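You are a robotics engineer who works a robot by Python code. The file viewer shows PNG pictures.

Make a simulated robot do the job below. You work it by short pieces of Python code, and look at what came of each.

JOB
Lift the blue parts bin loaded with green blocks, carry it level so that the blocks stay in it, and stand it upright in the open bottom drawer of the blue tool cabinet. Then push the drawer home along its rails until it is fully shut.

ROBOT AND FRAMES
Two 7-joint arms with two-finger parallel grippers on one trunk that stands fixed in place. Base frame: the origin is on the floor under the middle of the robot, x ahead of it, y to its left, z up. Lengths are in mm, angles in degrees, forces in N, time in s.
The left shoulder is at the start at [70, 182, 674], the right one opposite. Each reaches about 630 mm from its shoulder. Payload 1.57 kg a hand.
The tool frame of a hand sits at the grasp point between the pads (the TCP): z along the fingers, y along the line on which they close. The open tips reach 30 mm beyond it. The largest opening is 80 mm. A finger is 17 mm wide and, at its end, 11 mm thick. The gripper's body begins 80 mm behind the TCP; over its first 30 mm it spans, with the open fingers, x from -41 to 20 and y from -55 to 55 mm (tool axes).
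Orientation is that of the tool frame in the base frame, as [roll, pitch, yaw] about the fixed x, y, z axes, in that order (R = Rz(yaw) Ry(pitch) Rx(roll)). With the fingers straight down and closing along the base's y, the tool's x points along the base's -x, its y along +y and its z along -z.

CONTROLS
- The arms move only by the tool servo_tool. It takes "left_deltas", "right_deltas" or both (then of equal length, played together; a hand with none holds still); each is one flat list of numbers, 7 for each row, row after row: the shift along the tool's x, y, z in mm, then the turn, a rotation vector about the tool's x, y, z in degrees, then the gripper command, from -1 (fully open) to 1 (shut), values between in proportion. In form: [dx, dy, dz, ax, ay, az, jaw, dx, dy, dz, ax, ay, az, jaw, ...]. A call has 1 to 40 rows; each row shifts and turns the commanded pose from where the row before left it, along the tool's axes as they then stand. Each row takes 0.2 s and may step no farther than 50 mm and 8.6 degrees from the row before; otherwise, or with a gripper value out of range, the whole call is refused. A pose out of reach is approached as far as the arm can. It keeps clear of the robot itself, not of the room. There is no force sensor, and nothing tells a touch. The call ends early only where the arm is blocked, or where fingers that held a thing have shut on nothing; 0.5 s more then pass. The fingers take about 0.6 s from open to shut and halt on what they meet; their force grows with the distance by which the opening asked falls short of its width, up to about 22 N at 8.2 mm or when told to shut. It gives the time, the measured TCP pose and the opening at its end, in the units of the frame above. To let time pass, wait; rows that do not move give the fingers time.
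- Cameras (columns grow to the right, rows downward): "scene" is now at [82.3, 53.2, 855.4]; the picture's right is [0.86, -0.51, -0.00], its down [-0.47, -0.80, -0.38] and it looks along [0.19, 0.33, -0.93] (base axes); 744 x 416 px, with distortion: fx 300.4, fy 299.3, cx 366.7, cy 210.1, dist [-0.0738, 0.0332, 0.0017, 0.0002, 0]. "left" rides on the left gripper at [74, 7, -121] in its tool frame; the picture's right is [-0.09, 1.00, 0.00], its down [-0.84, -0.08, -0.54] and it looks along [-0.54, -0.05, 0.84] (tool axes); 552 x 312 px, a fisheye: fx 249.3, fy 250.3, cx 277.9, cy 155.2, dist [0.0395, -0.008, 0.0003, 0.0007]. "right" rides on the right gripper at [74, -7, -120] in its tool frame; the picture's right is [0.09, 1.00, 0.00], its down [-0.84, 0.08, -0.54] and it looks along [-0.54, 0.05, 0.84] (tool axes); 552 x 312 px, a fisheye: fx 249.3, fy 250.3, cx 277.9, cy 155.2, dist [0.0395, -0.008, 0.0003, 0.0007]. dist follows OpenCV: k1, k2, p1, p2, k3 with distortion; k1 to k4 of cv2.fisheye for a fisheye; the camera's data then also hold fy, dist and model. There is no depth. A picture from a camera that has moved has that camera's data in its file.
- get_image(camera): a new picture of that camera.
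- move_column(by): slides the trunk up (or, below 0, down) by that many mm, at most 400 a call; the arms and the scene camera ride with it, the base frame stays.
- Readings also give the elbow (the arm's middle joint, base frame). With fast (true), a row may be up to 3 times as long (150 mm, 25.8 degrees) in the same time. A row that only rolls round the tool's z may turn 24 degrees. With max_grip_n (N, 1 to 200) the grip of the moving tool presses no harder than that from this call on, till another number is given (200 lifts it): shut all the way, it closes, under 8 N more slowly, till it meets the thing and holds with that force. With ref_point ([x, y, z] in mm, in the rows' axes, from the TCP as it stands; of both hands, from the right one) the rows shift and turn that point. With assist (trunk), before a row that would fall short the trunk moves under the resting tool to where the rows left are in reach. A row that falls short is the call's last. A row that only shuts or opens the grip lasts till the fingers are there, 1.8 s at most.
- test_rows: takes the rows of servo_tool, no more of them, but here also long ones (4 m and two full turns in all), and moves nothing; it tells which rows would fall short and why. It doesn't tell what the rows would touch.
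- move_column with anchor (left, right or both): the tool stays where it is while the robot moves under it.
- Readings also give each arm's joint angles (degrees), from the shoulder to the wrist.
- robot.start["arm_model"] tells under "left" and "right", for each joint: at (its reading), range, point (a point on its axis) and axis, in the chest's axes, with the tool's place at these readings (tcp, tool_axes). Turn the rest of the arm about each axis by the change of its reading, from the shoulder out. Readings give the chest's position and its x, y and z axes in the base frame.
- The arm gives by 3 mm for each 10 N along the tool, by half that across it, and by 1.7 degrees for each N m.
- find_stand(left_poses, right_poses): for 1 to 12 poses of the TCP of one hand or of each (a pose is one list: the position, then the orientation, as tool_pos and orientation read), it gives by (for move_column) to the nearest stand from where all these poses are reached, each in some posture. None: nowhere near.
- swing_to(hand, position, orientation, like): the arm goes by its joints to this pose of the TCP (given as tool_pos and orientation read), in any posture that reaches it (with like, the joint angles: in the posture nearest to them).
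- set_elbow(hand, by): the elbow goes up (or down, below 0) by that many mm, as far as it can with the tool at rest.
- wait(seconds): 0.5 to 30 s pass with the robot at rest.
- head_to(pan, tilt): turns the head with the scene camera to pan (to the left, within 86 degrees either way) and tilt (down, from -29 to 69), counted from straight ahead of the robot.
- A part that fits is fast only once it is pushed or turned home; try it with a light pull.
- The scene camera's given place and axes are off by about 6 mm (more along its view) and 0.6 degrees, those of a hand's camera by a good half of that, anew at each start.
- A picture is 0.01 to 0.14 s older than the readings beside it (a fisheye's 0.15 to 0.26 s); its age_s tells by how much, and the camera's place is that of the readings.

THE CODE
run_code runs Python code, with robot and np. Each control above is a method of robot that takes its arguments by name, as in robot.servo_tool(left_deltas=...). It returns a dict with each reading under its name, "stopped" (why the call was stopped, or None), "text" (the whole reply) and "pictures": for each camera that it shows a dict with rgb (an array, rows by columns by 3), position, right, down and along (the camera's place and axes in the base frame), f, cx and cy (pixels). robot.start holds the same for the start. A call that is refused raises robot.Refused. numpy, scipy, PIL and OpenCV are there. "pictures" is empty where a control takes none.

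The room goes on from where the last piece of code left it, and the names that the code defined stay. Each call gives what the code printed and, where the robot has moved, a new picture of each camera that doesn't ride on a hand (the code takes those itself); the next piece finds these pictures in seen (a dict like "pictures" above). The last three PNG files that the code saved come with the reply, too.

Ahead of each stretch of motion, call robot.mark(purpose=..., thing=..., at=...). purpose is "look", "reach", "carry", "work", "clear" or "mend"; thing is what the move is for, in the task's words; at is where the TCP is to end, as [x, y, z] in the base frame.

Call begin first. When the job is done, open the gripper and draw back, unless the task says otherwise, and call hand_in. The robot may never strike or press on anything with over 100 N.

Request:
begin()

```text
The code runs in /workdir/runs/start0.
t: 0.0
left_tool_pos: [269.0, 359.7, 605.8]
left_orientation: [-180.0, -0.1, -180.0]
left_gripper_width: 80.0
left_joint angles: [1.7, 101.4, 26.2, 101.8, 108.3, -114.2, 18.2]
left_elbow: [91.6, 395.5, 727.6]
right_tool_pos: [327.1, 33.2, 568.2]
right_orientation: [-179.9, 0.0, 179.9]
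right_gripper_width: 80.2
right_joint angles: [95.7, -2.7, -68.8, 80.2, -87.7, 111.5, -95.6]
right_elbow: [283.8, -150.9, 705.2]
trunk travel left (down, up): [-312.0, 628.0]
chest position: [0.8, 2.0, 674.6]
chest axes: [[1.0, 0.0004, -0.0021], [-0.0004, 1.0, -0.0021], [0.0021, 0.0021, 1.0]]
head pan, tilt: [59.3, 67.5]
at 0 s; pictures: scene
```

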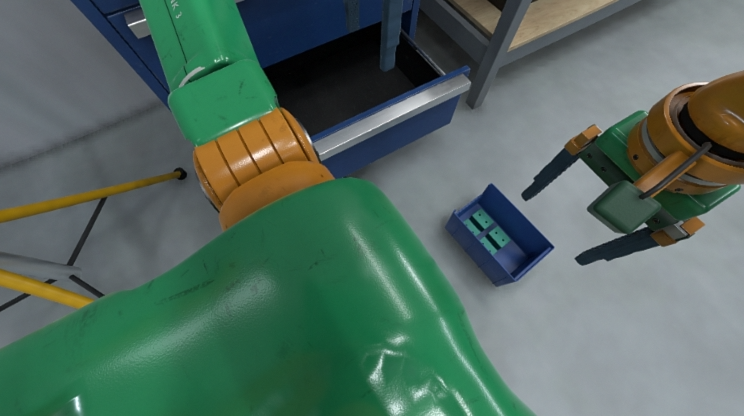

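```python
import json, cv2
from PIL import Image
print(robot.start.keys())
print(robot.start['arm_model'])
def save(p,name,scale=2):
    im=Image.fromarray(p['rgb']); im=im.resize((im.width*scale,im.height*scale),Image.LANCZOS); im.save(name)
P={}
for c in ['scene','left','right']:
    r=robot.get_image(camera=c)
    p=r['pictures'][c]; P[c]=p
    print(c,{k:v for k,v in p.items() if k!='rgb'})
    save(p,c+'0.png')
```

```text
dict_keys(['stopped', 'text', 't', 'left_tool_pos', 'left_orientation', 'left_gripper_width', 'left_joint angles', 'left_elbow', 'right_tool_pos', 'right_orientation', 'right_gripper_width', 'right_joint angles', 'right_elbow', 'trunk travel left (down, up)', 'chest position', 'chest axes', 'head pan, tilt', 'pictures', 'arm_model'])
{'left': {'at': [1.74, 101.41, 26.21, 101.77, 108.28, -114.16, 18.19], 'range': [[-66.0, 170.0], [-23.0, 147.0], [-147.0, 147.0], [2.0, 144.0], [-164.0, 164.0], [-115.0, 115.0], [-172.0, 172.0]], 'point': [[68.6, 128.4, 0.2], [68.6, 180.6, 0.3], [68.2, 244.8, 13.4], [87.0, 392.7, 54.3], [146.7, 395.3, 87.3], [265.3, 356.0, 143.7], [265.5, 356.2, 88.7]], 'axis': [[0.0, -1.0, -0.0021], [0.9995, -0.0001, 0.0324], [0.0064, -0.9798, -0.1997], [0.47, 0.1792, -0.8643], [-0.8654, 0.2863, -0.4112], [-0.3124, -0.9499, -0.004], [-0.0033, -0.0031, 1.0]], 'slides': [False, False, False, False, False, False, False], 'tcp': [266.0, 356.7, -66.3], 'tool_axes': [[-1.0, 0.0002, -0.0033], [0.0002, 1.0, 0.0031], [0.0033, 0.0031, -1.0]]}, 'right': {'at': [95.74, -2.7, -68.8, 80.23, -87.72, 111.48, -95.6], 'range': [[-66.0, 170.0], [-23.0, 147.0], [-147.0, 147.0], [2.0, 144.0], [-164.0, 164.0], [-115.0, 115.0], [-172.0, 172.0]], 'point': [[68.6, -131.2, -0.3], [68.6, -183.4, -0.4], [133.7, -180.3, 6.2], [283.8, -152.3, 29.8], [311.8, -95.2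, 54.6], [324.0, 31.7, 105.2], [324.2, 31.8, 50.2]], 'axis': [[0.0, -1.0, -0.0021], [0.102, 0.0021, -0.9948], [0.9937, 0.047, 0.102], [-0.0781, -0.3632, 0.9284], [0.0892, 0.925, 0.3693], [-0.9953, 0.0971, -0.0028], [0.0032, 0.0032, -1.0]], 'slides': [False, False, False, False, False, False, False], 'tcp': [324.7, 32.3, -104.8], 'tool_axes': [[-1.0, -0.0004, -0.0032], [-0.0004, 1.0, 0.0032], [0.0032, 0.0032, -1.0]]}}
scene {'position': array([ 82.3,  53.2, 855.4]), 'right': array([ 8.598e-01, -5.106e-01, -7.000e-04]), 'down': array([-0.4725, -0.7952, -0.3799]), 'along': array([ 0.1934,  0.327 , -0.925 ]), 'f': 300.4, 'cx': 366.7, 'cy': 210.1, 'fy': 299.3, 'dist': array([-0.0738,  0.0332,  0.0017,  0.0002,  0.    ]), 'model': 'radial', 'age_s': 0.042}
left {'position': array([195.4, 366. , 726.7]), 'right': array([ 9.300e-02,  9.957e-01, -6.000e-04]), 'down': array([ 0.8377, -0.0779,  0.5406]), 'along': array([ 0.5382, -0.0508, -0.8413]), 'f': 249.3, 'cx': 277.9, 'cy': 155.2, 'fy': 250.3, 'dist': array([ 0.0395, -0.008 ,  0.0003,  0.0007]), 'model': 'fisheye', 'age_s': 0.218}
right {'position': array([254.1,  27.8, 689. ]), 'right': array([-0.0939,  0.9956, -0.0019]), 'down': array([0.8375, 0.08  , 0.5406]), 'along': array([ 0.5384,  0.0492, -0.8412]), 'f': 249.3, 'cx': 277.9, 'cy': 155.2, 'fy': 250.3, 'dist': array([ 0.0395, -0.008 ,  0.0003,  0.0007]), 'model': 'fisheye', 'age_s': 0.238}
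at 0 s; pictures: scene0.png, left0.png, right0.png
```

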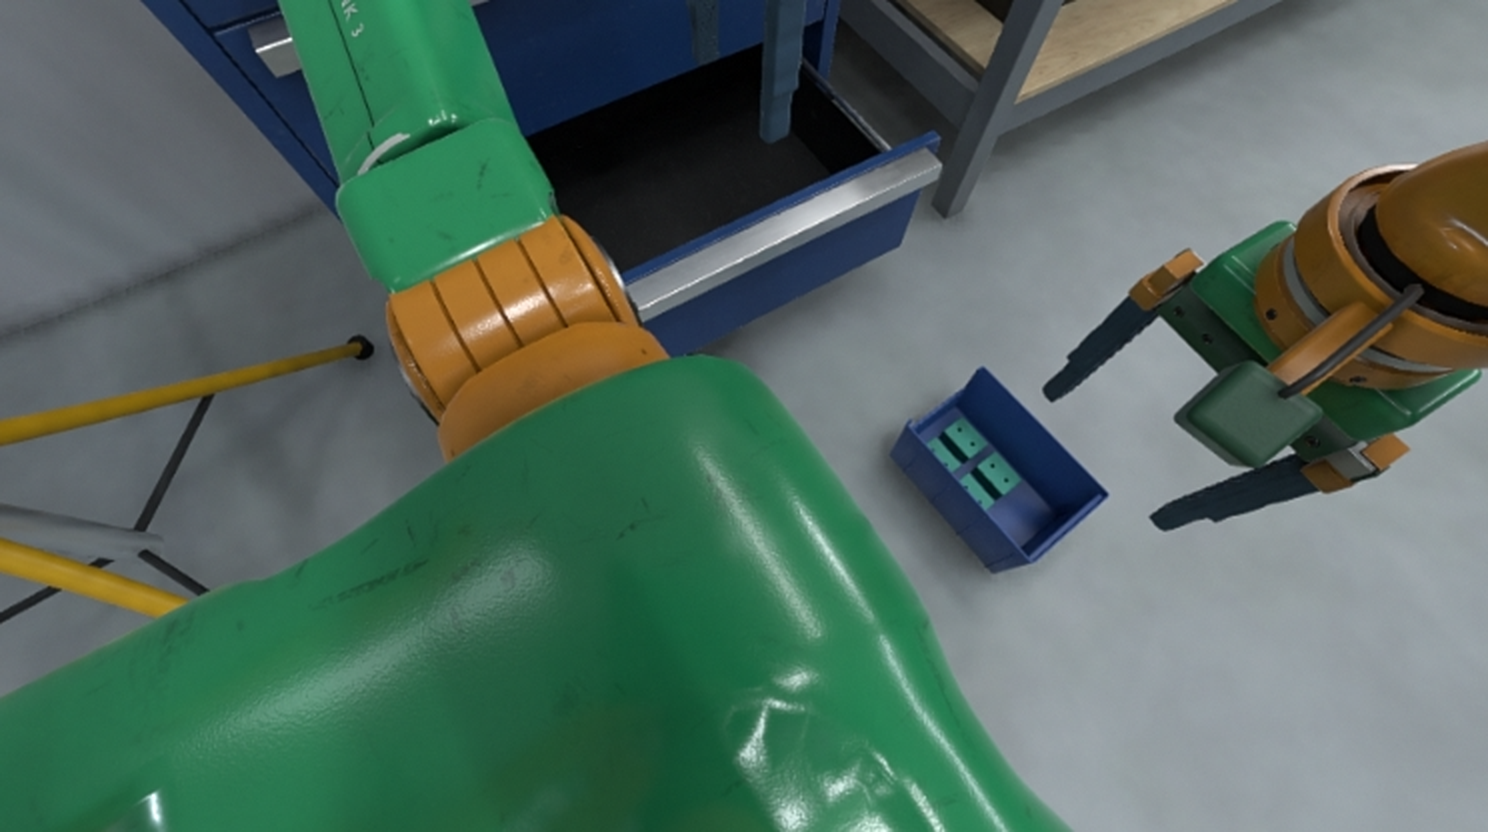

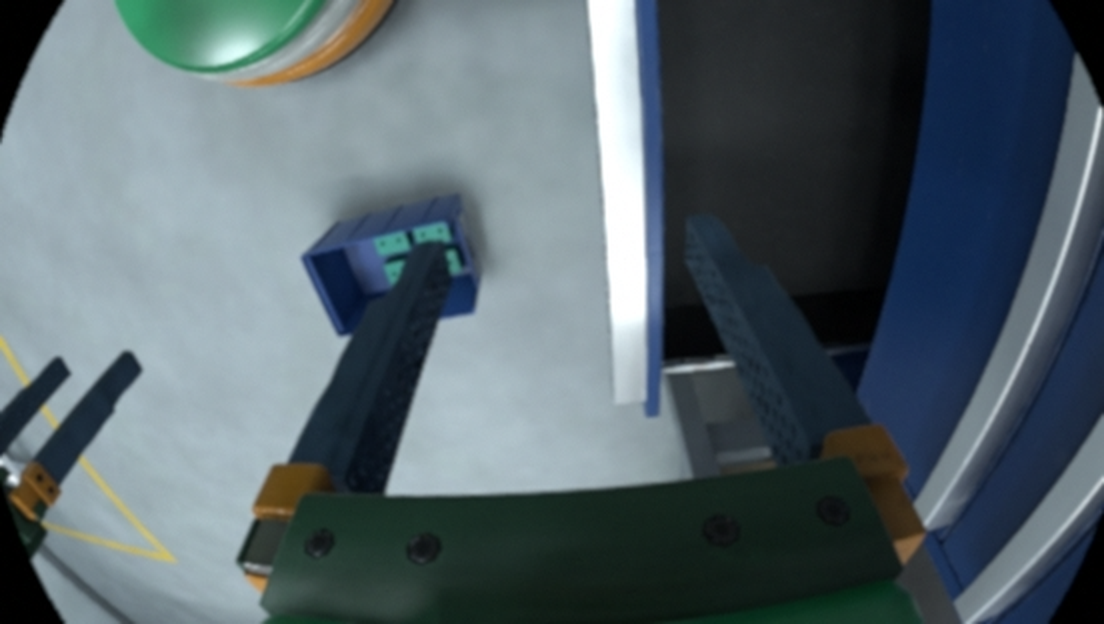

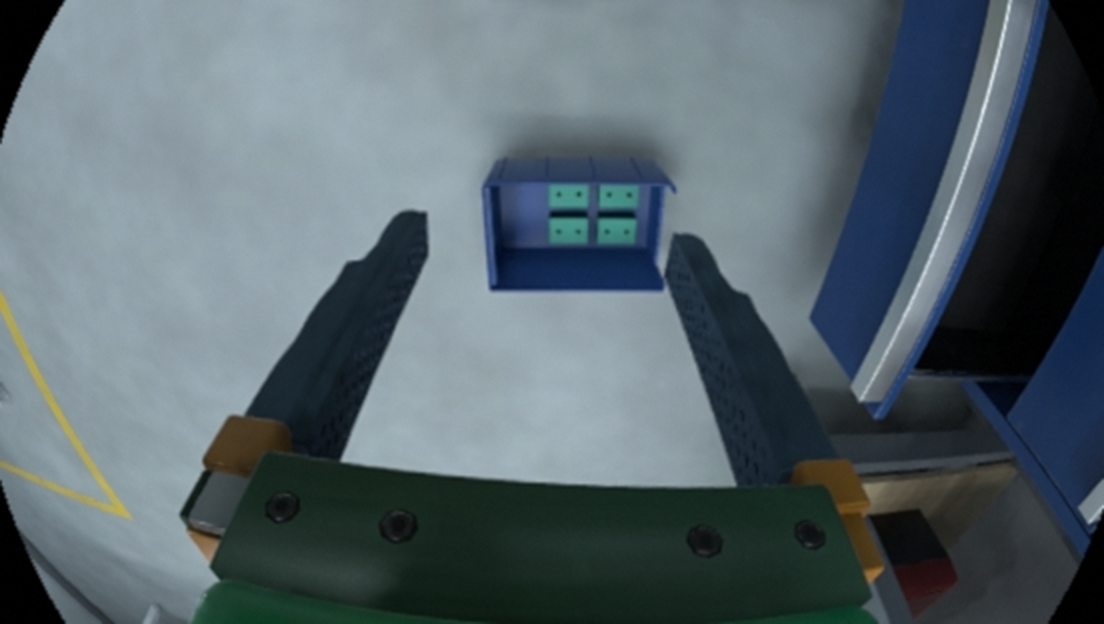

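```python
from scipy.spatial.transform import Rotation as Rot
def K(p): return np.array([[p['f'],0,p['cx']],[0,p['fy'],p['cy']],[0,0,1.]])
def Rc(p): return np.array([p['right'],p['down'],p['along']]).T
def ray(p,uv):
    pt=np.array(uv,float).reshape(1,1,2)
    if p['model']=='fisheye': n=cv2.fisheye.undistortPoints(pt,K(p),np.array(p['dist'],float))
    else: n=cv2.undistortPointsIter(pt,K(p),np.array(p['dist'],float),None,None,(3,100,1e-9))
    d=Rc(p)@np.array([n[0,0,0],n[0,0,1],1.]); return np.array(p['position'],float),d/np.linalg.norm(d)
def onz(p,uv,z):
    o,d=ray(p,uv); return o+d*(z-o[2])/d[2]
def onax(p,uv,ax,v):
    o,d=ray(p,uv); return o+d*(v-o[ax])/d[ax]
def proj(p,X):
    X=np.array(X,float).reshape(-1,3)
    c=(X-p['position'])@Rc(p)
    if p['model']=='fisheye':
        r=np.hypot(c[:,0],c[:,1]); th=np.arctan2(r,c[:,2]); k=p['dist']
        td=th*(1+k[0]*th**2+k[1]*th**4+k[2]*th**6+k[3]*th**8)
        return np.c_[p['f']*td*c[:,0]/r+p['cx'],p['fy']*td*c[:,1]/r+p['cy']]
    u,_=cv2.projectPoints(c,np.zeros(3),np.zeros(3),K(p),np.array(p['dist'],float)); return u.reshape(-1,2)
def tri(obs):
    A=np.zeros((3,3));b=np.zeros(3);rs=[]
    for p,uv in obs:
        o,d=ray(p,uv);M=np.eye(3)-np.outer(d,d);A+=M;b+=M@o;rs.append((o,M))
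    X=np.linalg.solve(A,b); return X.round(1),[round(float(np.linalg.norm(M@(X-o))),1) for o,M in rs]
from PIL import ImageDraw
def crop(p,box,name,s=8,gain=1.0,grid=10,pts=None,lines=None):
    x0,y0,x1,y1=box
    a=p['rgb'][y0:y1,x0:x1].astype(float)/255
    a=np.clip(a**(1/gain),0,1)
    im=Image.fromarray((a*255).astype(np.uint8)).resize(((x1-x0)*s,(y1-y0)*s),Image.BICUBIC)
    d=ImageDraw.Draw(im)
    for x in range((x0//grid+1)*grid,x1,grid):
        X=(x-x0+.5)*s; d.line([X,0,X,8],fill='red'); d.text((X-8,10),str(x),fill='red')
        for y in range((y0//grid+1)*grid,y1,grid):
            Y=(y-y0+.5)*s; d.ellipse([X-1,Y-1,X+1,Y+1],fill='red')
    for y in range((y0//grid+1)*grid,y1,grid):
        Y=(y-y0+.5)*s; d.line([0,Y,8,Y],fill='red'); d.text((10,Y-5),str(y),fill='red')
    if lines is not None:
        for A_,B_ in lines:
            q=proj(p,np.linspace(A_,B_,20)); d.line([((u-x0+.5)*s,(v-y0+.5)*s) for u,v in q],fill='yellow',width=1)
    if pts is not None:
        for u,v in proj(p,pts):
            X=(u-x0+.5)*s;Y=(v-y0+.5)*s; d.ellipse([X-3,Y-3,X+3,Y+3],outline='yellow')
    im.save(name)
crop(P['scene'],(435,175,565,295),'a.png',8,1.5)
crop(P['right'],(230,65,350,155),'b.png',9,1.5)
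crop(P['left'],(140,85,250,175),'c.png',9,1.5)
```

```text
at 0 s; pictures: a.png, b.png, c.png
```

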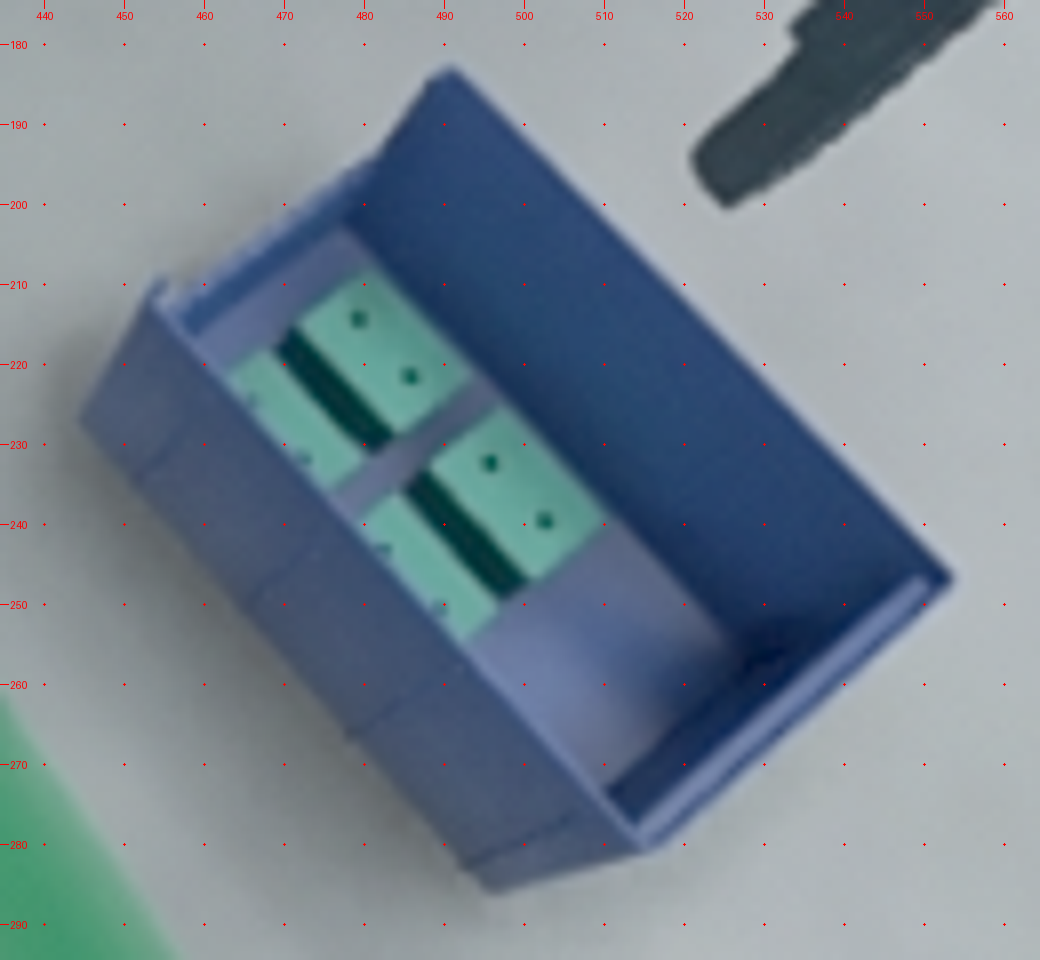

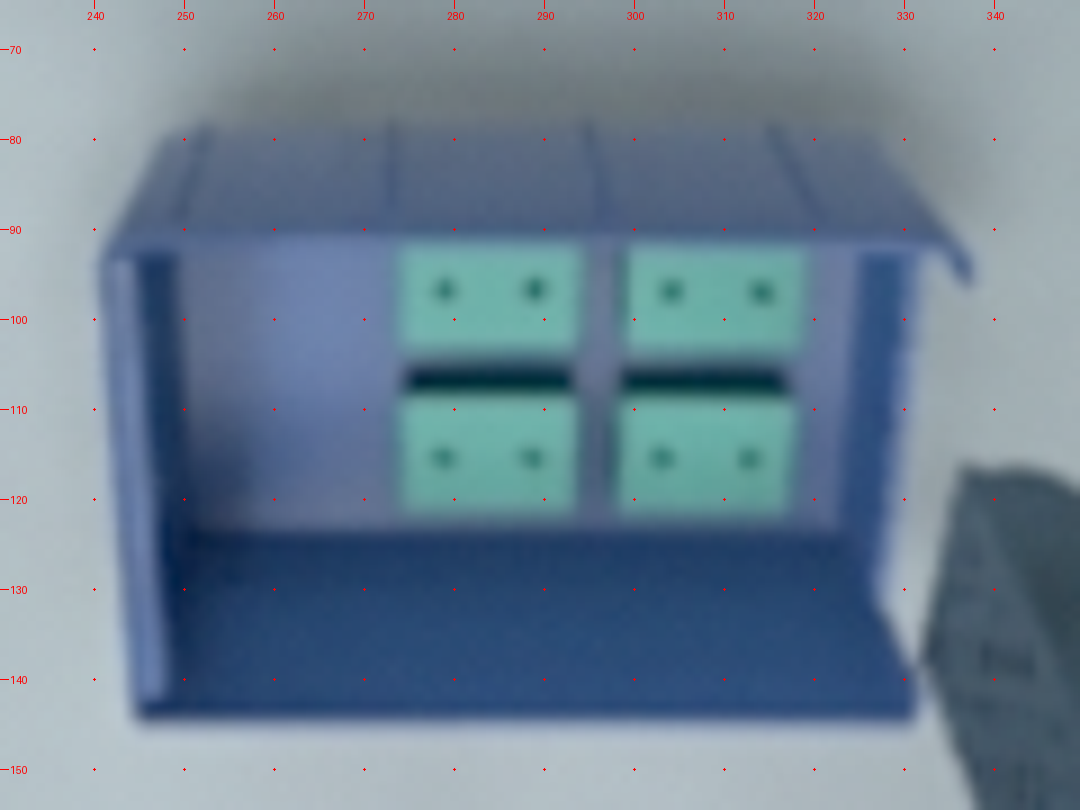

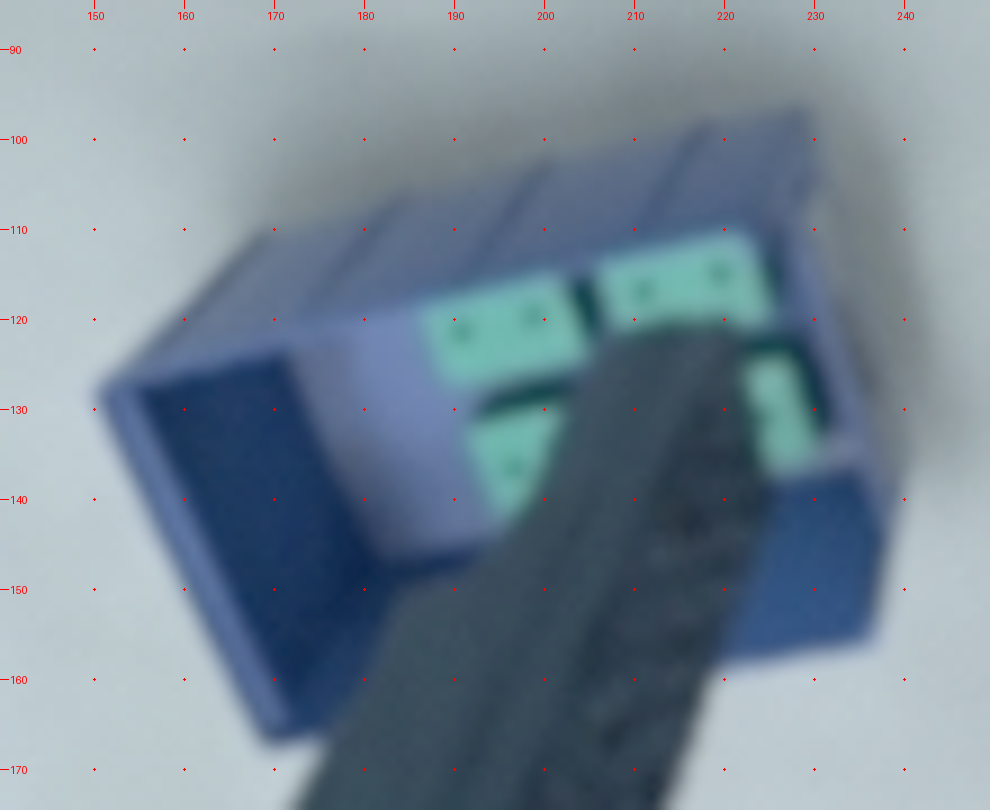

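```python
S,L,Rr=P['scene'],P['left'],P['right']
print('back near top',tri([(S,(515,281.5)),(Rr,(240.5,92)),(L,(150,128))]))
print('back far top',tri([(S,(554,246.5)),(Rr,(244.5,145)),(L,(169,168))]))
print('front far top',tri([(S,(491,182.5)),(Rr,(331.5,145)),(L,(236.5,156.5))]))
print('front near top',tri([(S,(453,212)),(Rr,(337.5,95))]))
print('back near bot',tri([(S,(496,286.5)),(Rr,(248,79)),(L,(169,110))]))
print('front near bot',tri([(S,(444,227)),(Rr,(326,79.5)),(L,(229.5,96))]))
print('holes',tri([(S,(479.3,214.3)),(Rr,(312.8,115.5))]),tri([(S,(485.8,221.5)),(Rr,(303,115.5))]),tri([(S,(495.7,232.3)),(Rr,(288.6,115.4))]),tri([(S,(502.6,239.6)),(Rr,(278.8,115.4)),(L,(196.7,136.5))]))
print(tri([(S,(489,250.5)),(Rr,(279,96.8)),(L,(190.8,121.2))]),tri([(S,(465.7,224.5)),(Rr,(314.2,97)),(L,(219.6,114.8))]))
crop(S,(330,0,500,180),'a.png',6,1.8)
crop(Rr,(390,100,552,260),'b.png',6,1.8)
crop(L,(290,110,480,260),'c.png',6,1.8)
```

```text
back near top (array([455.4, -40.8, 111.7]), [4.3, 6.0, 2.9])
back far top (array([604.2, -26.3, 110.5]), [5.0, 6.1, 1.4])
front far top (array([579.9, 206.7, 112.4]), [3.3, 4.0, 1.4])
front near top (array([439.7, 194.9,  99.1]), [0.6, 0.6])
back near bot (array([462.9, -38.1, -30.3]), [6.5, 6.7, 2.3])
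front near bot (array([437.3, 188.4, -18.7]), [4.8, 5.4, 0.8])
holes (array([532.6, 157.6,  32.6]), [4.6, 4.6]) (array([536. , 129.7,  31.1]), [4.6, 4.6]) (array([536.4,  87.9,  38.1]), [4.5, 4.5]) (array([549. ,  61. ,  19.3]), [4.6, 5.3, 0.8])
(array([490.9,  56.3,  22.5]), [4.9, 5.6, 0.8]) (array([482.4, 155.2,  19.2]), [4.9, 5.3, 0.6])
at 0 s; pictures: a.png, b.png, c.png
```

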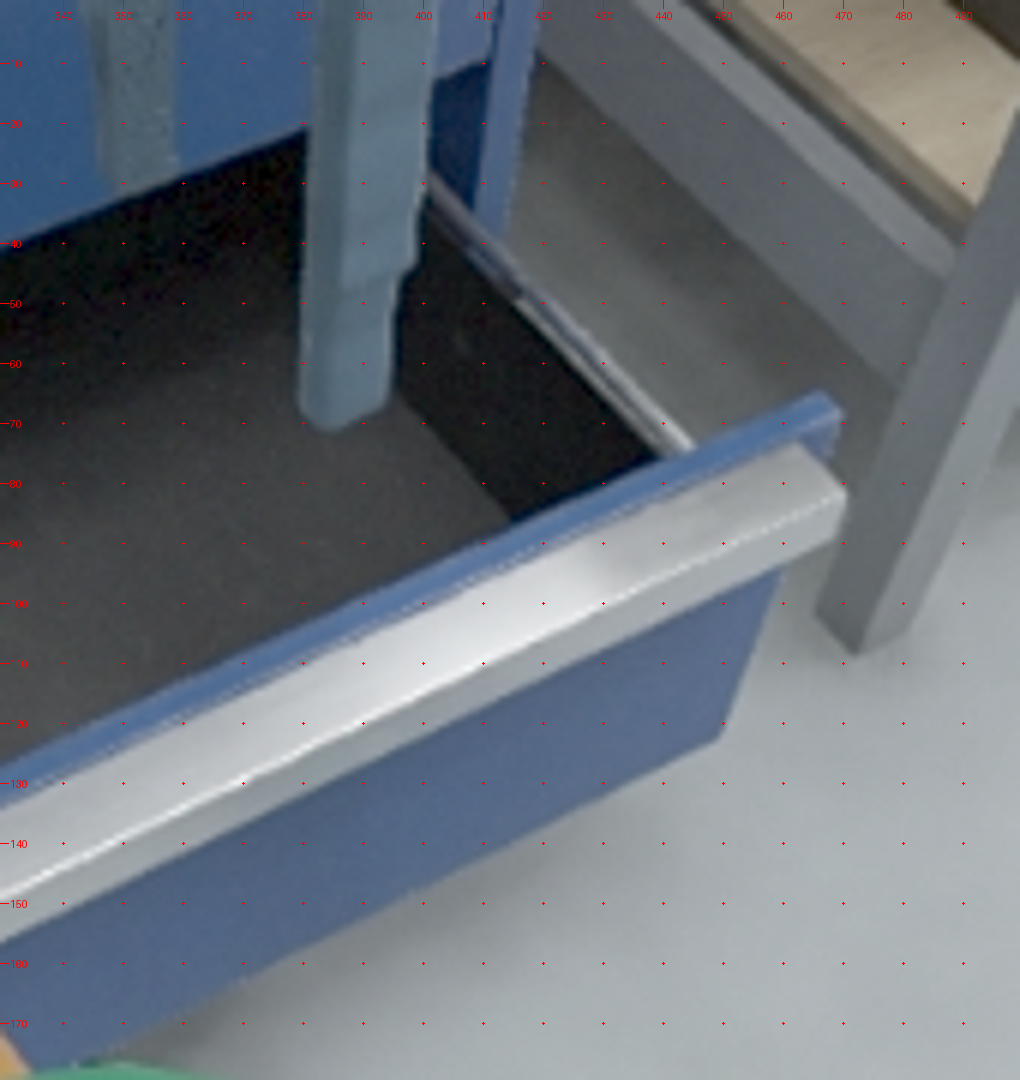

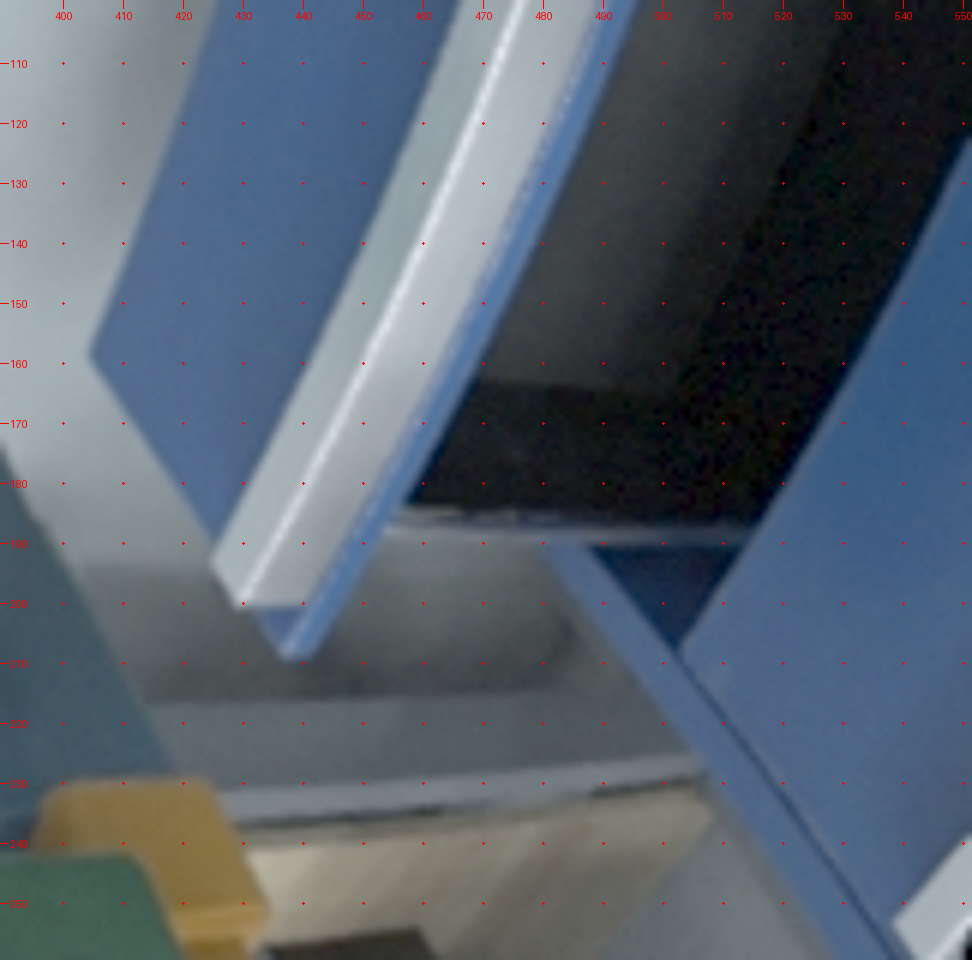

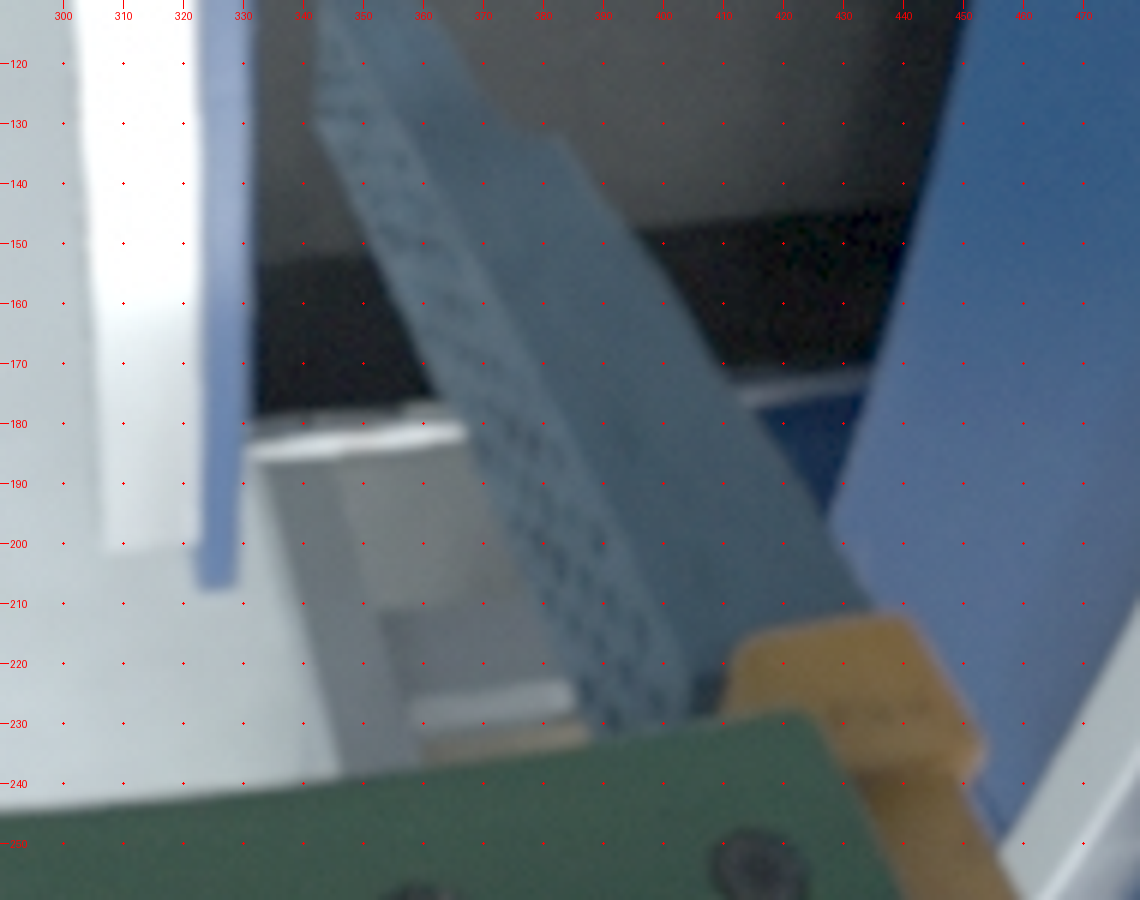

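```python
from scipy.optimize import least_squares
for c in P: P[c]['cam']=c
def corr(p,x):
    q=dict(p); R0=Rc(p); R1=R0@Rot.from_rotvec(np.radians(x[3:6])).as_matrix()
    q['position']=p['position']+R0@x[:3]; q['right'],q['down'],q['along']=R1.T; return q
OBS={
'bnt':[(S,(515,281.5)),(Rr,(240.5,92)),(L,(150,128))],
'bft':[(S,(554,246.5)),(Rr,(244.5,145)),(L,(169,168))],
'fft':[(S,(491,182.5)),(Rr,(331.5,145)),(L,(236.5,156.5))],
'bnb':[(S,(496,286.5)),(Rr,(248,79)),(L,(169,110))],
'fnb':[(S,(444,227)),(Rr,(326,79.5)),(L,(229.5,96))],
'h1':[(S,(479.3,214.3)),(Rr,(312.8,115.5))],
'h2':[(S,(485.8,221.5)),(Rr,(303,115.5))],
'h3':[(S,(495.7,232.3)),(Rr,(288.6,115.4))],
'h4':[(S,(502.6,239.6)),(Rr,(278.8,115.4)),(L,(196.7,136.5))],
'h8':[(S,(489,250.5)),(Rr,(279,96.8)),(L,(190.8,121.2))],
'h7':[(S,(482.3,243)),(Rr,(289,96.7)),(L,(198.7,119.6))],
'h6':[(S,(472.3,231.8)),(Rr,(304.2,96.9)),(L,(211,116.8))],
'h5':[(S,(465.7,224.5)),(Rr,(314.2,97)),(L,(219.6,114.8))],
'd_out':[(S,(470,68)),(Rr,(436,209)),(L,(322.5,207.5))],
'd_in':[(S,(466.5,64.5)),(Rr,(441,209)),(L,(328.7,207.5))],
'hd_out':[(S,(470.5,81.5)),(Rr,(429,200.5)),(L,(307,201.5))],
'hd_in':[(S,(463,73.5)),(Rr,(440,200.3)),(L,(322.5,200))],
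'd_bot':[(S,(449.5,122.5)),(Rr,(404,158.5))],
'd2_bot':[(S,(411,9.5)),(Rr,(503,208)),(L,(428,197))],
}
ZC={'bnb':0,'fnb':0}
CAMS=['scene','left','right']
def ba(OBS,ZC,verbose=True):
    names=list(OBS)
    x0=np.r_[np.zeros(18),np.concatenate([tri(OBS[n])[0] for n in names])]
    sig=np.r_[4,4,6,.4,.4,.4, 2.2,2.2,3,.25,.25,.25, 2.2,2.2,3,.25,.25,.25]
    def res(x):
        r=[x[:18]/sig]; cache={}
        for i,n in enumerate(names):
            X=x[18+3*i:21+3*i]
            for p,uv in OBS[n]:
                k=CAMS.index(p['cam'])
                if id(p) not in cache: cache[id(p)]=corr(p,x[6*k:6*k+6])
                r.append((proj(cache[id(p)],X)[0]-uv)/0.7)
            if n in ZC: r.append([(X[2]-ZC[n])/1.0])
        return np.concatenate(r)
    s=least_squares(res,x0,loss='soft_l1')
    C={c:s.x[6*k:6*k+6] for k,c in enumerate(CAMS)}
    X={n:s.x[18+3*i:21+3*i] for i,n in enumerate(names)}
    if verbose:
        for c in C: print(c,C[c].round(2))
        for n in names: print(n,X[n].round(1),[round(float(np.linalg.norm(proj(corr(p,C[p['cam']]),X[n])[0]-uv)),1) for p,uv in OBS[n]])
    return C,X
C,X=ba(OBS,ZC)
```

```text
scene [-0.13  2.09 -9.29 -0.1  -0.17  0.02]
left [-1.21  0.17 -0.08 -0.01 -0.67  0.08]
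right [ 2.55  0.36  0.98 -0.11  0.17 -0.07]
bnt [447.3 -39.5 128.2] [0.6, 0.2, 0.7]
bft [590.3 -24.5 131.4] [0.1, 0.3, 0.2]
fft [566.9 202.2 132.8] [0.2, 0.2, 0.3]
bnb [ 4.513e+02 -3.540e+01 -1.000e-01] [0.9, 0.1, 1.2]
fnb [4.301e+02 1.846e+02 1.000e-01] [0.3, 0.1, 0.3]
h1 [528.7 156.9  39.7] [0.1, 0.1]
h2 [533.6 129.6  35.2] [0.1, 0.1]
h3 [537.   88.3  36.1] [0.0, 0.0]
h4 [536.8  60.3  42.5] [0.1, 0.1, 0.0]
h8 [481.2  55.5  43.7] [0.1, 0.1, 0.1]
h7 [478.9  82.7  42.9] [0.1, 0.1, 0.0]
h6 [475.2 124.2  42.1] [0.1, 0.1, 0.0]
h5 [473.  152.   40.4] [0.2, 0.2, 0.1]
d_out [581.1 418.9 347.2] [0.5, 0.4, 0.7]
d_in [579.8 431.8 349. ] [0.2, 0.2, 0.3]
hd_out [557.8 385.8 345.9] [0.6, 0.2, 0.3]
hd_in [559.1 418.1 344. ] [0.6, 0.4, 0.3]
d_bot [574.1 413.6 156. ] [0.2, 0.2]
d2_bot [577.  664.5 354.4] [0.8, 0.4, 0.3]
at 0 s; pictures: none, as the robot has not moved
```

```python
Sc,Lc,Rcc=corr(S,C['scene']),corr(L,C['left']),corr(Rr,C['right'])
def linefit(obs,ax,x0):
    # horizontal line nearly along axis ax ; params: other coord at 0, z, slope
    def res(x):
        if ax==1: a=np.array([x[0],500,x[1]]); u=np.array([x[2],1,0.])
        else: a=np.array([400,x[0],x[1]]); u=np.array([1,x[2],0.])
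        r=[]
        for p,uv in obs:
            o,d=ray(p,uv); n=np.cross(d,u); n/=np.linalg.norm(n); r.append((a-o)@n)
        return np.r_[r,x[2]*20]
    s=least_squares(res,np.r_[x0,0]); return s.x.round(3),s.fun.round(1)
print('floor/wall',linefit([(Sc,(396,66)),(Sc,(414,86)),(Rcc,(468,163)),(Rcc,(500,165)),(Lc,(332,153.5)),(Lc,(435,144))],1,[540,170]))
print('wall top',linefit([(Sc,(401,32)),(Sc,(439,75.5)),(Rcc,(458,183.7)),(Rcc,(513,187)),(Lc,(332,179)),(Lc,(433,170.5))],1,[540,280]))
crop(S,(60,0,340,190),'a.png',4,1.8)
crop(L,(280,0,552,312),'b.png',4,1.8)
crop(Rr,(390,0,552,312),'c.png',4,1.8)
```

```text
floor/wall (array([ 5.82056e+02,  1.34977e+02, -1.70000e-02]), array([ 0. ,  0.7, -1. ,  1.3,  0.2, -1.3, -0.3]))
wall top (array([5.38794e+02, 3.05338e+02, 2.30000e-02]), array([-2.1,  0.6, -0.8,  0.6,  0.7,  1. ,  0.5]))
at 0 s; pictures: a.png, b.png, c.png
```

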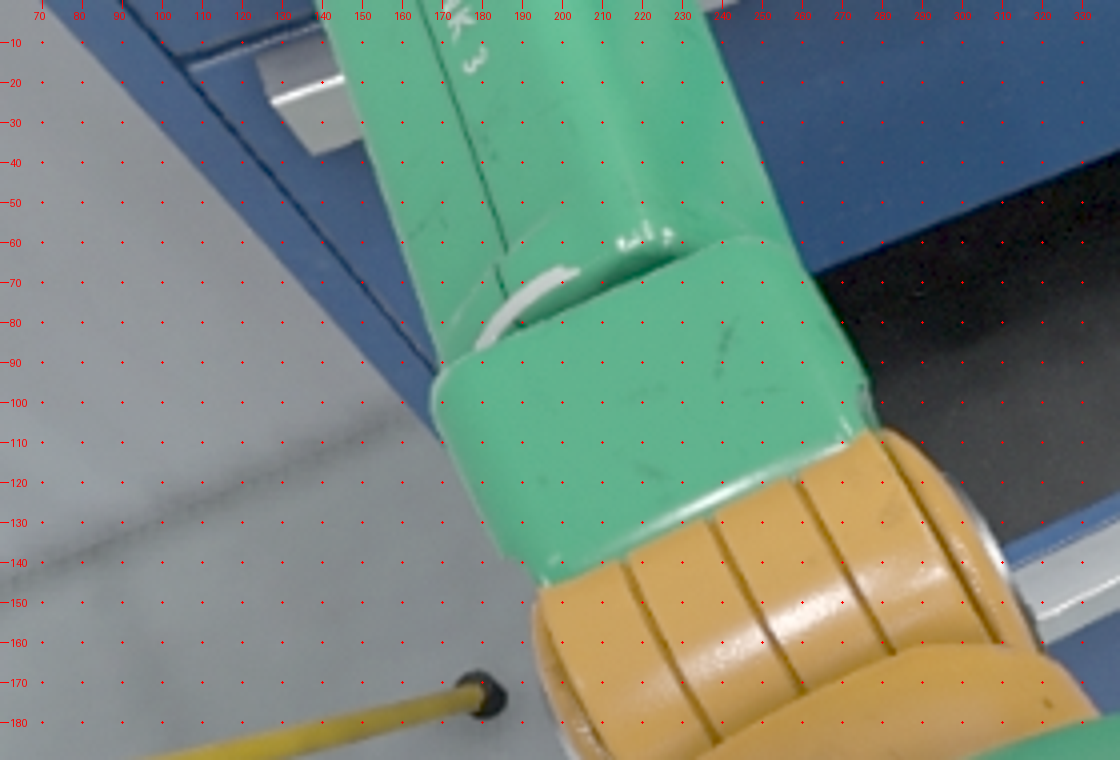

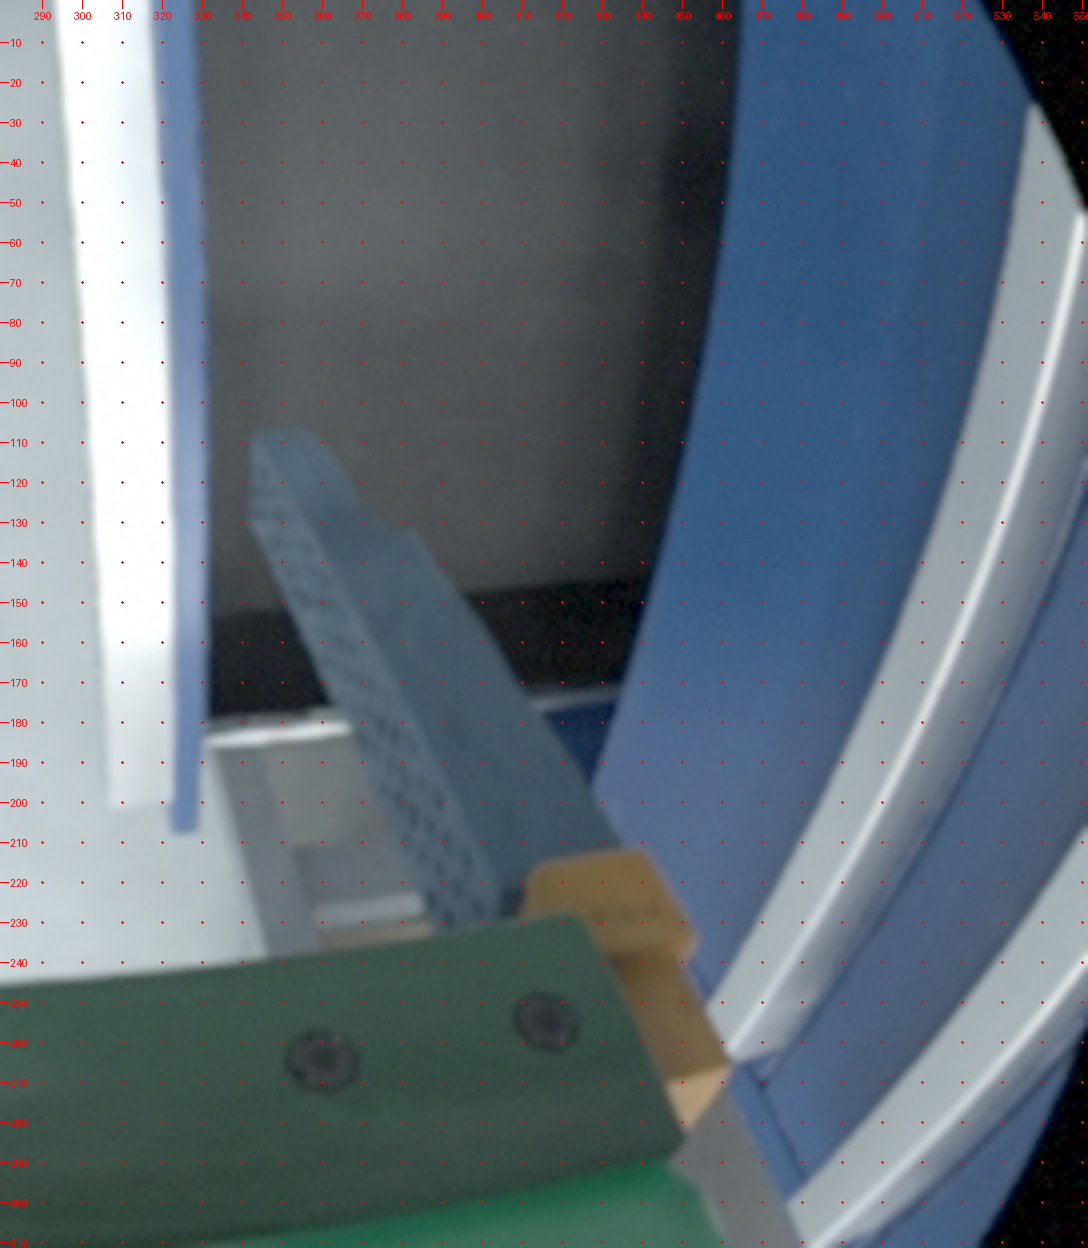

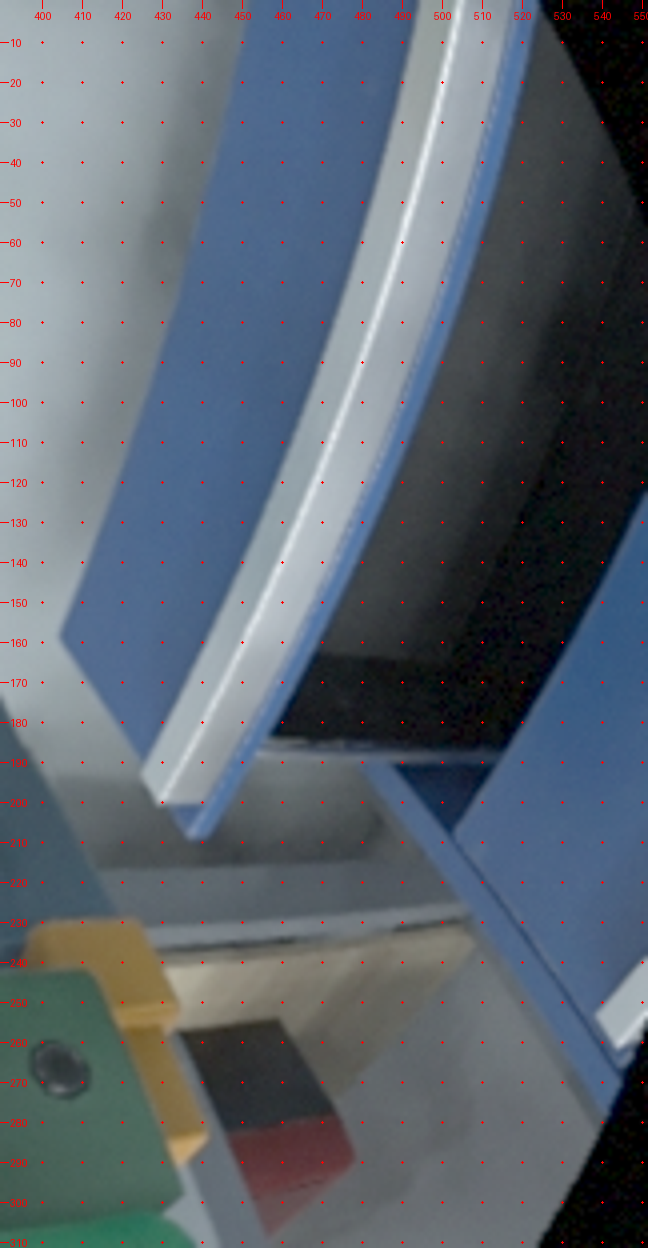

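```python
print('handle outer top edge',linefit([(Sc,(470.5,81.5)),(Sc,(400,114.5)),(Sc,(330,149.5)),(Rcc,(429,200.5)),(Rcc,(476,100)),(Rcc,(504,3)),(Lc,(307,200)),(Lc,(301.5,100)),(Lc,(293.5,2))],0,[386,345]))
print('panel inner top edge',linefit([(Sc,(466.5,64.5)),(Sc,(400,93.5)),(Sc,(330,126.5)),(Rcc,(441,209)),(Rcc,(496,100)),(Rcc,(524,8)),(Lc,(328.7,207)),(Lc,(331.7,120)),(Lc,(328,2))],0,[432,348]))
print('upper drawer bottom edge',linefit([(Sc,(411,9.5)),(Sc,(330,41)),(Sc,(264,67.5)),(Rcc,(503,208)),(Rcc,(550,124)),(Lc,(428,197)),(Lc,(450,120)),(Lc,(465,2))],0,[664,354]))
for p,uv in [(Sc,(396,66)),(Sc,(414,86)),(Rcc,(468,163)),(Rcc,(500,165)),(Lc,(332,153.5)),(Lc,(435,144))]:
    print('floor at x=555',onax(p,uv,0,555).round(0))
print('2nd drawer near top corner',onax(Sc,(107,17),1,664),'far',onax(Lc,(470,270),1,664))
print('2nd handle near',onax(Sc,(127,25),1,631),onax(Sc,(137.5,38.5),1,631),'far',onax(Lc,(461.5,264.5),1,631),onax(Rcc,(543.5,262),1,631),onax(Rcc,(538,253),1,631))
print(robot.find_stand(left_poses=[[438,90,95,180,0,96]]))
print(robot.find_stand(left_poses=[[438,90,95,180,0,96],[330,500,265,180,0,180]]))
print(robot.find_stand(left_poses=[[438,90,95,180,0,96],[330,500,265,180,0,180],[330,460,490,180,0,180],[350,200,490,180,0,150]]))
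```

```text
handle outer top edge (array([3.85137e+02, 3.47319e+02, 2.00000e-03]), array([ 0.1,  1.2, -0.6, -1. , -0.2,  0.6,  0.3, -0.1, -0.4,  0. ]))
panel inner top edge (array([ 4.32285e+02,  3.51190e+02, -7.00000e-03]), array([-0.3,  1. , -0.9, -0.9,  0. ,  1.1,  0.2,  0.8, -0.9, -0.1]))
upper drawer bottom edge (array([665.644, 353.422,   0.   ]), array([-1.8, -1.3, -0.1,  1.4,  0.1,  0.4,  1.1,  0.1,  0. ]))
floor at x=555 [555. 674. 169.]
floor at x=555 [555. 573. 171.]
floor at x=555 [555. 641. 177.]
floor at x=555 [555. 821. 168.]
floor at x=555 [555. 467. 177.]
floor at x=555 [555. 780. 171.]
2nd drawer near top corner [-44.62479096 664.         553.7842362 ] far [573.85350616 664.         555.94922824]
2nd handle near [-22.05815965 631.         552.25154468] [-22.35347278 631.         528.90227744] far [545.69741929 631.         554.21253126] [556.36609644 631.         553.23263577] [555.32489814 631.         527.64543279]
{'stopped': None, 'text': 'by: -300.0', 'by': -300.0, 'pictures': {}}
{'stopped': None, 'text': 'by: None', 'by': None, 'pictures': {}}
{'stopped': None, 'text': 'by: None', 'by': None, 'pictures': {}}
at 0 s; pictures: scene
```

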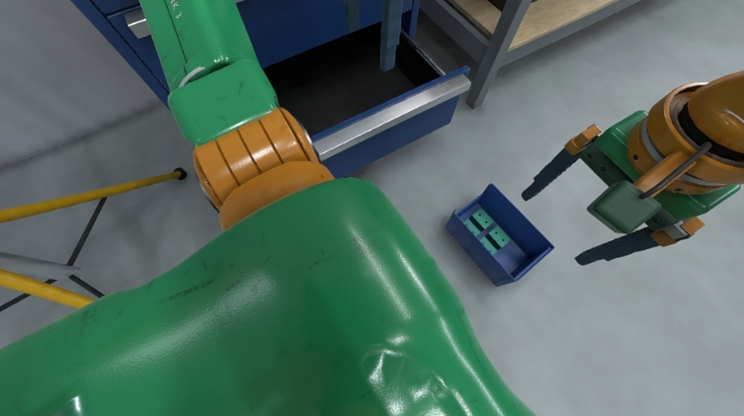

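```python
AM=robot.start['arm_model']
def fk(side,q):
    m=AM[side]; R=np.eye(3); t=np.zeros(3); pts=[]
    for i in range(7):
        a=np.array(m['axis'][i]); p=np.array(m['point'][i])
        pts.append(R@p+t)
        Ri=Rot.from_rotvec(a/np.linalg.norm(a)*np.radians(q[i]-m['at'][i])).as_matrix()
        t=R@(p-Ri@p)+t; R=R@Ri
    return R@np.array(m['tcp'])+t, R@np.array(m['tool_axes']).T, np.array(pts)
def Rm(rpy): return Rot.from_euler('xyz',rpy,degrees=True).as_matrix()
state=dict(robot.start)
def pose(side,st=None):
    st=st or state
    return np.array(st[side+'_tool_pos'],float),Rm(st[side+'_orientation'])
def rows_from(p0,R0,Ps,Rs,js):
    out=[];p=p0;R=R0
    for P_,R_,j in zip(Ps,Rs,js):
        out+=list(R.T@(P_-p))+list(np.degrees(Rot.from_matrix(R.T@R_).as_rotvec()))+[float(j)]
        p=P_;R=R_
    return [float(v) for v in out]
def ease(n,ramp=3):
    w=np.array([min(1,(i+1)/(ramp+1),(n-i)/(ramp+1)) for i in range(n)]); return np.cumsum(w)/w.sum()
def line(side,p1,R1,n,j0,j1=None,ramp=2,start=None):
    p0,R0=start or pose(side); s=ease(n,ramp); j1=j0 if j1 is None else j1
    rv=Rot.from_matrix(R0.T@R1).as_rotvec()
    return rows_from(p0,R0,[p0+(np.array(p1)-p0)*k for k in s],[R0@Rot.from_rotvec(rv*k).as_matrix() for k in s],[j0+(j1-j0)*k for k in s])
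def show(r):
    global state
    state=r; print(r['text'])
for ps in [[438,90,90,180,0,96],[438,90,480,180,0,96],[438,90,520,180,0,96],[330,500,265,180,0,180],[270,500,265,180,0,180],[270,470,490,180,0,180],[270,500,420,180,0,180],[270,370,340,180,0,180],[270,615,340,180,0,180]]:
    print(ps,robot.find_stand(left_poses=[ps])['by'])
Ld=line('left',[438,90,490],Rm([180,0,96]),14,-1,0)
Rd=line('right',[300,-230,568],Rm([180,0,180]),14,-1)
print(robot.test_rows(left_deltas=Ld,right_deltas=Rd)['text'])
```

```text
[438, 90, 90, 180, 0, 96] -300.0
[438, 90, 480, 180, 0, 96] 0.0
[438, 90, 520, 180, 0, 96] 0.0
[330, 500, 265, 180, 0, 180] None
[270, 500, 265, 180, 0, 180] -200.0
[270, 470, 490, 180, 0, 180] 0.0
[270, 500, 420, 180, 0, 180] 0.0
[270, 370, 340, 180, 0, 180] 0.0
[270, 615, 340, 180, 0, 180] None
left hand would fall short: row 11, 12, 13, 14 (row 11: joint 1, 2 at its end (1 is at the shoulder); short by 16.0 mm and 4.0 degrees; another posture of the arm reaches the last pose; with assist the robot looks for a place from which the rows are in reach)
at 0 s; pictures: scene
```

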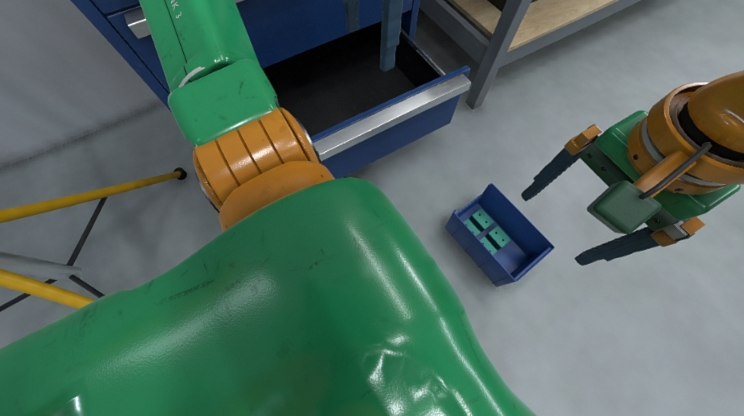

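```python
def ik(side,p,R,q0,chest=(0.8,2.0,674.6),w=0.002):
    m=AM[side]; rg=np.array(m['range']); pc=np.array(p)-np.array(chest); q0=np.clip(np.array(q0,float),rg[:,0]+1e-3,rg[:,1]-1e-3)
    def res(q):
        t,Rq,_=fk(side,q)
        return np.r_[t-pc,3*np.degrees(Rot.from_matrix(Rq.T@R).as_rotvec()),w*(q-q0)]
    s=least_squares(res,q0,bounds=(rg[:,0],rg[:,1]),max_nfev=60)
    return s.x,np.linalg.norm(s.fun[:6]),fk(side,s.x)[2][3]+chest
pts=np.array(AM['left']['point'])
print(np.linalg.norm(pts[3]-pts[1]),np.linalg.norm(pts[5]-pts[3]))
rng=np.random.default_rng(0); rg=np.array(AM['left']['range'])
def sols(ps,dz,n=14):
    out=[]
    for i in range(n):
        q,e,el=ik('left',ps[:3],Rm(ps[3:]),rng.uniform(rg[:,0],rg[:,1]),chest=(0.8,2,674.6+dz))
        if e<1: out.append((q,el))
    out.sort(key=lambda a:a[0][0])
    print(ps,dz)
    for q,el in out: print('   ',q.round(0),el.round(0))
sols([438,90,90,180,0,96],-300)
sols([438,90,490,180,0,96],0)
sols([270,500,265,180,0,180],-220)
```

```text
219.63827079996784 202.8056705321624
[438, 90, 90, 180, 0, 96] -300
    [ 62.  10. -56.  59.  52. -98. -46.] [269. 201. 285.]
    [  66.   12.  -65.   59. -120.   94.  137.] [273. 208. 297.]
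    [ 103.    1. -147.   59.  -41.   54.  130.] [287. 175. 405.]
[438, 90, 490, 180, 0, 96] 0
    [  73.    8.  -48.   64. -126.  115.  137.] [283. 198. 627.]
    [  75.   10.  -51.   64.   58. -113.  -42.] [284. 203. 631.]
    [  83.   14.  -69.   64.   75. -104.  -38.] [286. 217. 657.]
    [ 115.    8. -134.   63.  -47.   70.  134.] [274. 196. 754.]
[270, 500, 265, 180, 0, 180] -220
    [ -45.  141.  -49.   66. -164.  -59.  -67.] [191. 333. 559.]
    [ -45.  141.  -49.   66. -164.  -59.  -67.] [191. 333. 559.]
    [ -45.  141.  -49.   66. -164.  -59.  -67.] [191. 333. 559.]
    [-17. 116. -20.  66. -49.  69. 148.] [116. 382. 534.]
    [-12. 109. -14.  66. 119. -75. -28.] [104. 391. 516.]
    [ 87.  26.  82.  66. -84. -98. -92.] [255. 299. 450.]
    [ 89.  89. -83.  66.  88. -95. -23.] [ 94. 401. 458.]
    [91. 26. 86. 66. 90. 94. 88.] [256. 298. 461.]
    [116.  29. 111.  66.  54.  71.  95.] [235. 307. 527.]
    [121.  31. 116.  66.  46.  68.  98.] [226. 312. 538.]
    [125.  33. 120.  66.  38.  65. 102.] [217. 317. 546.]
    [144.  46. 140.  66.  -5.  59. 125.] [166. 348. 561.]
    [151.  52. 147.  66. 159. -60. -46.] [147. 361. 557.]
at 0 s; pictures: none, as the robot has not moved
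```

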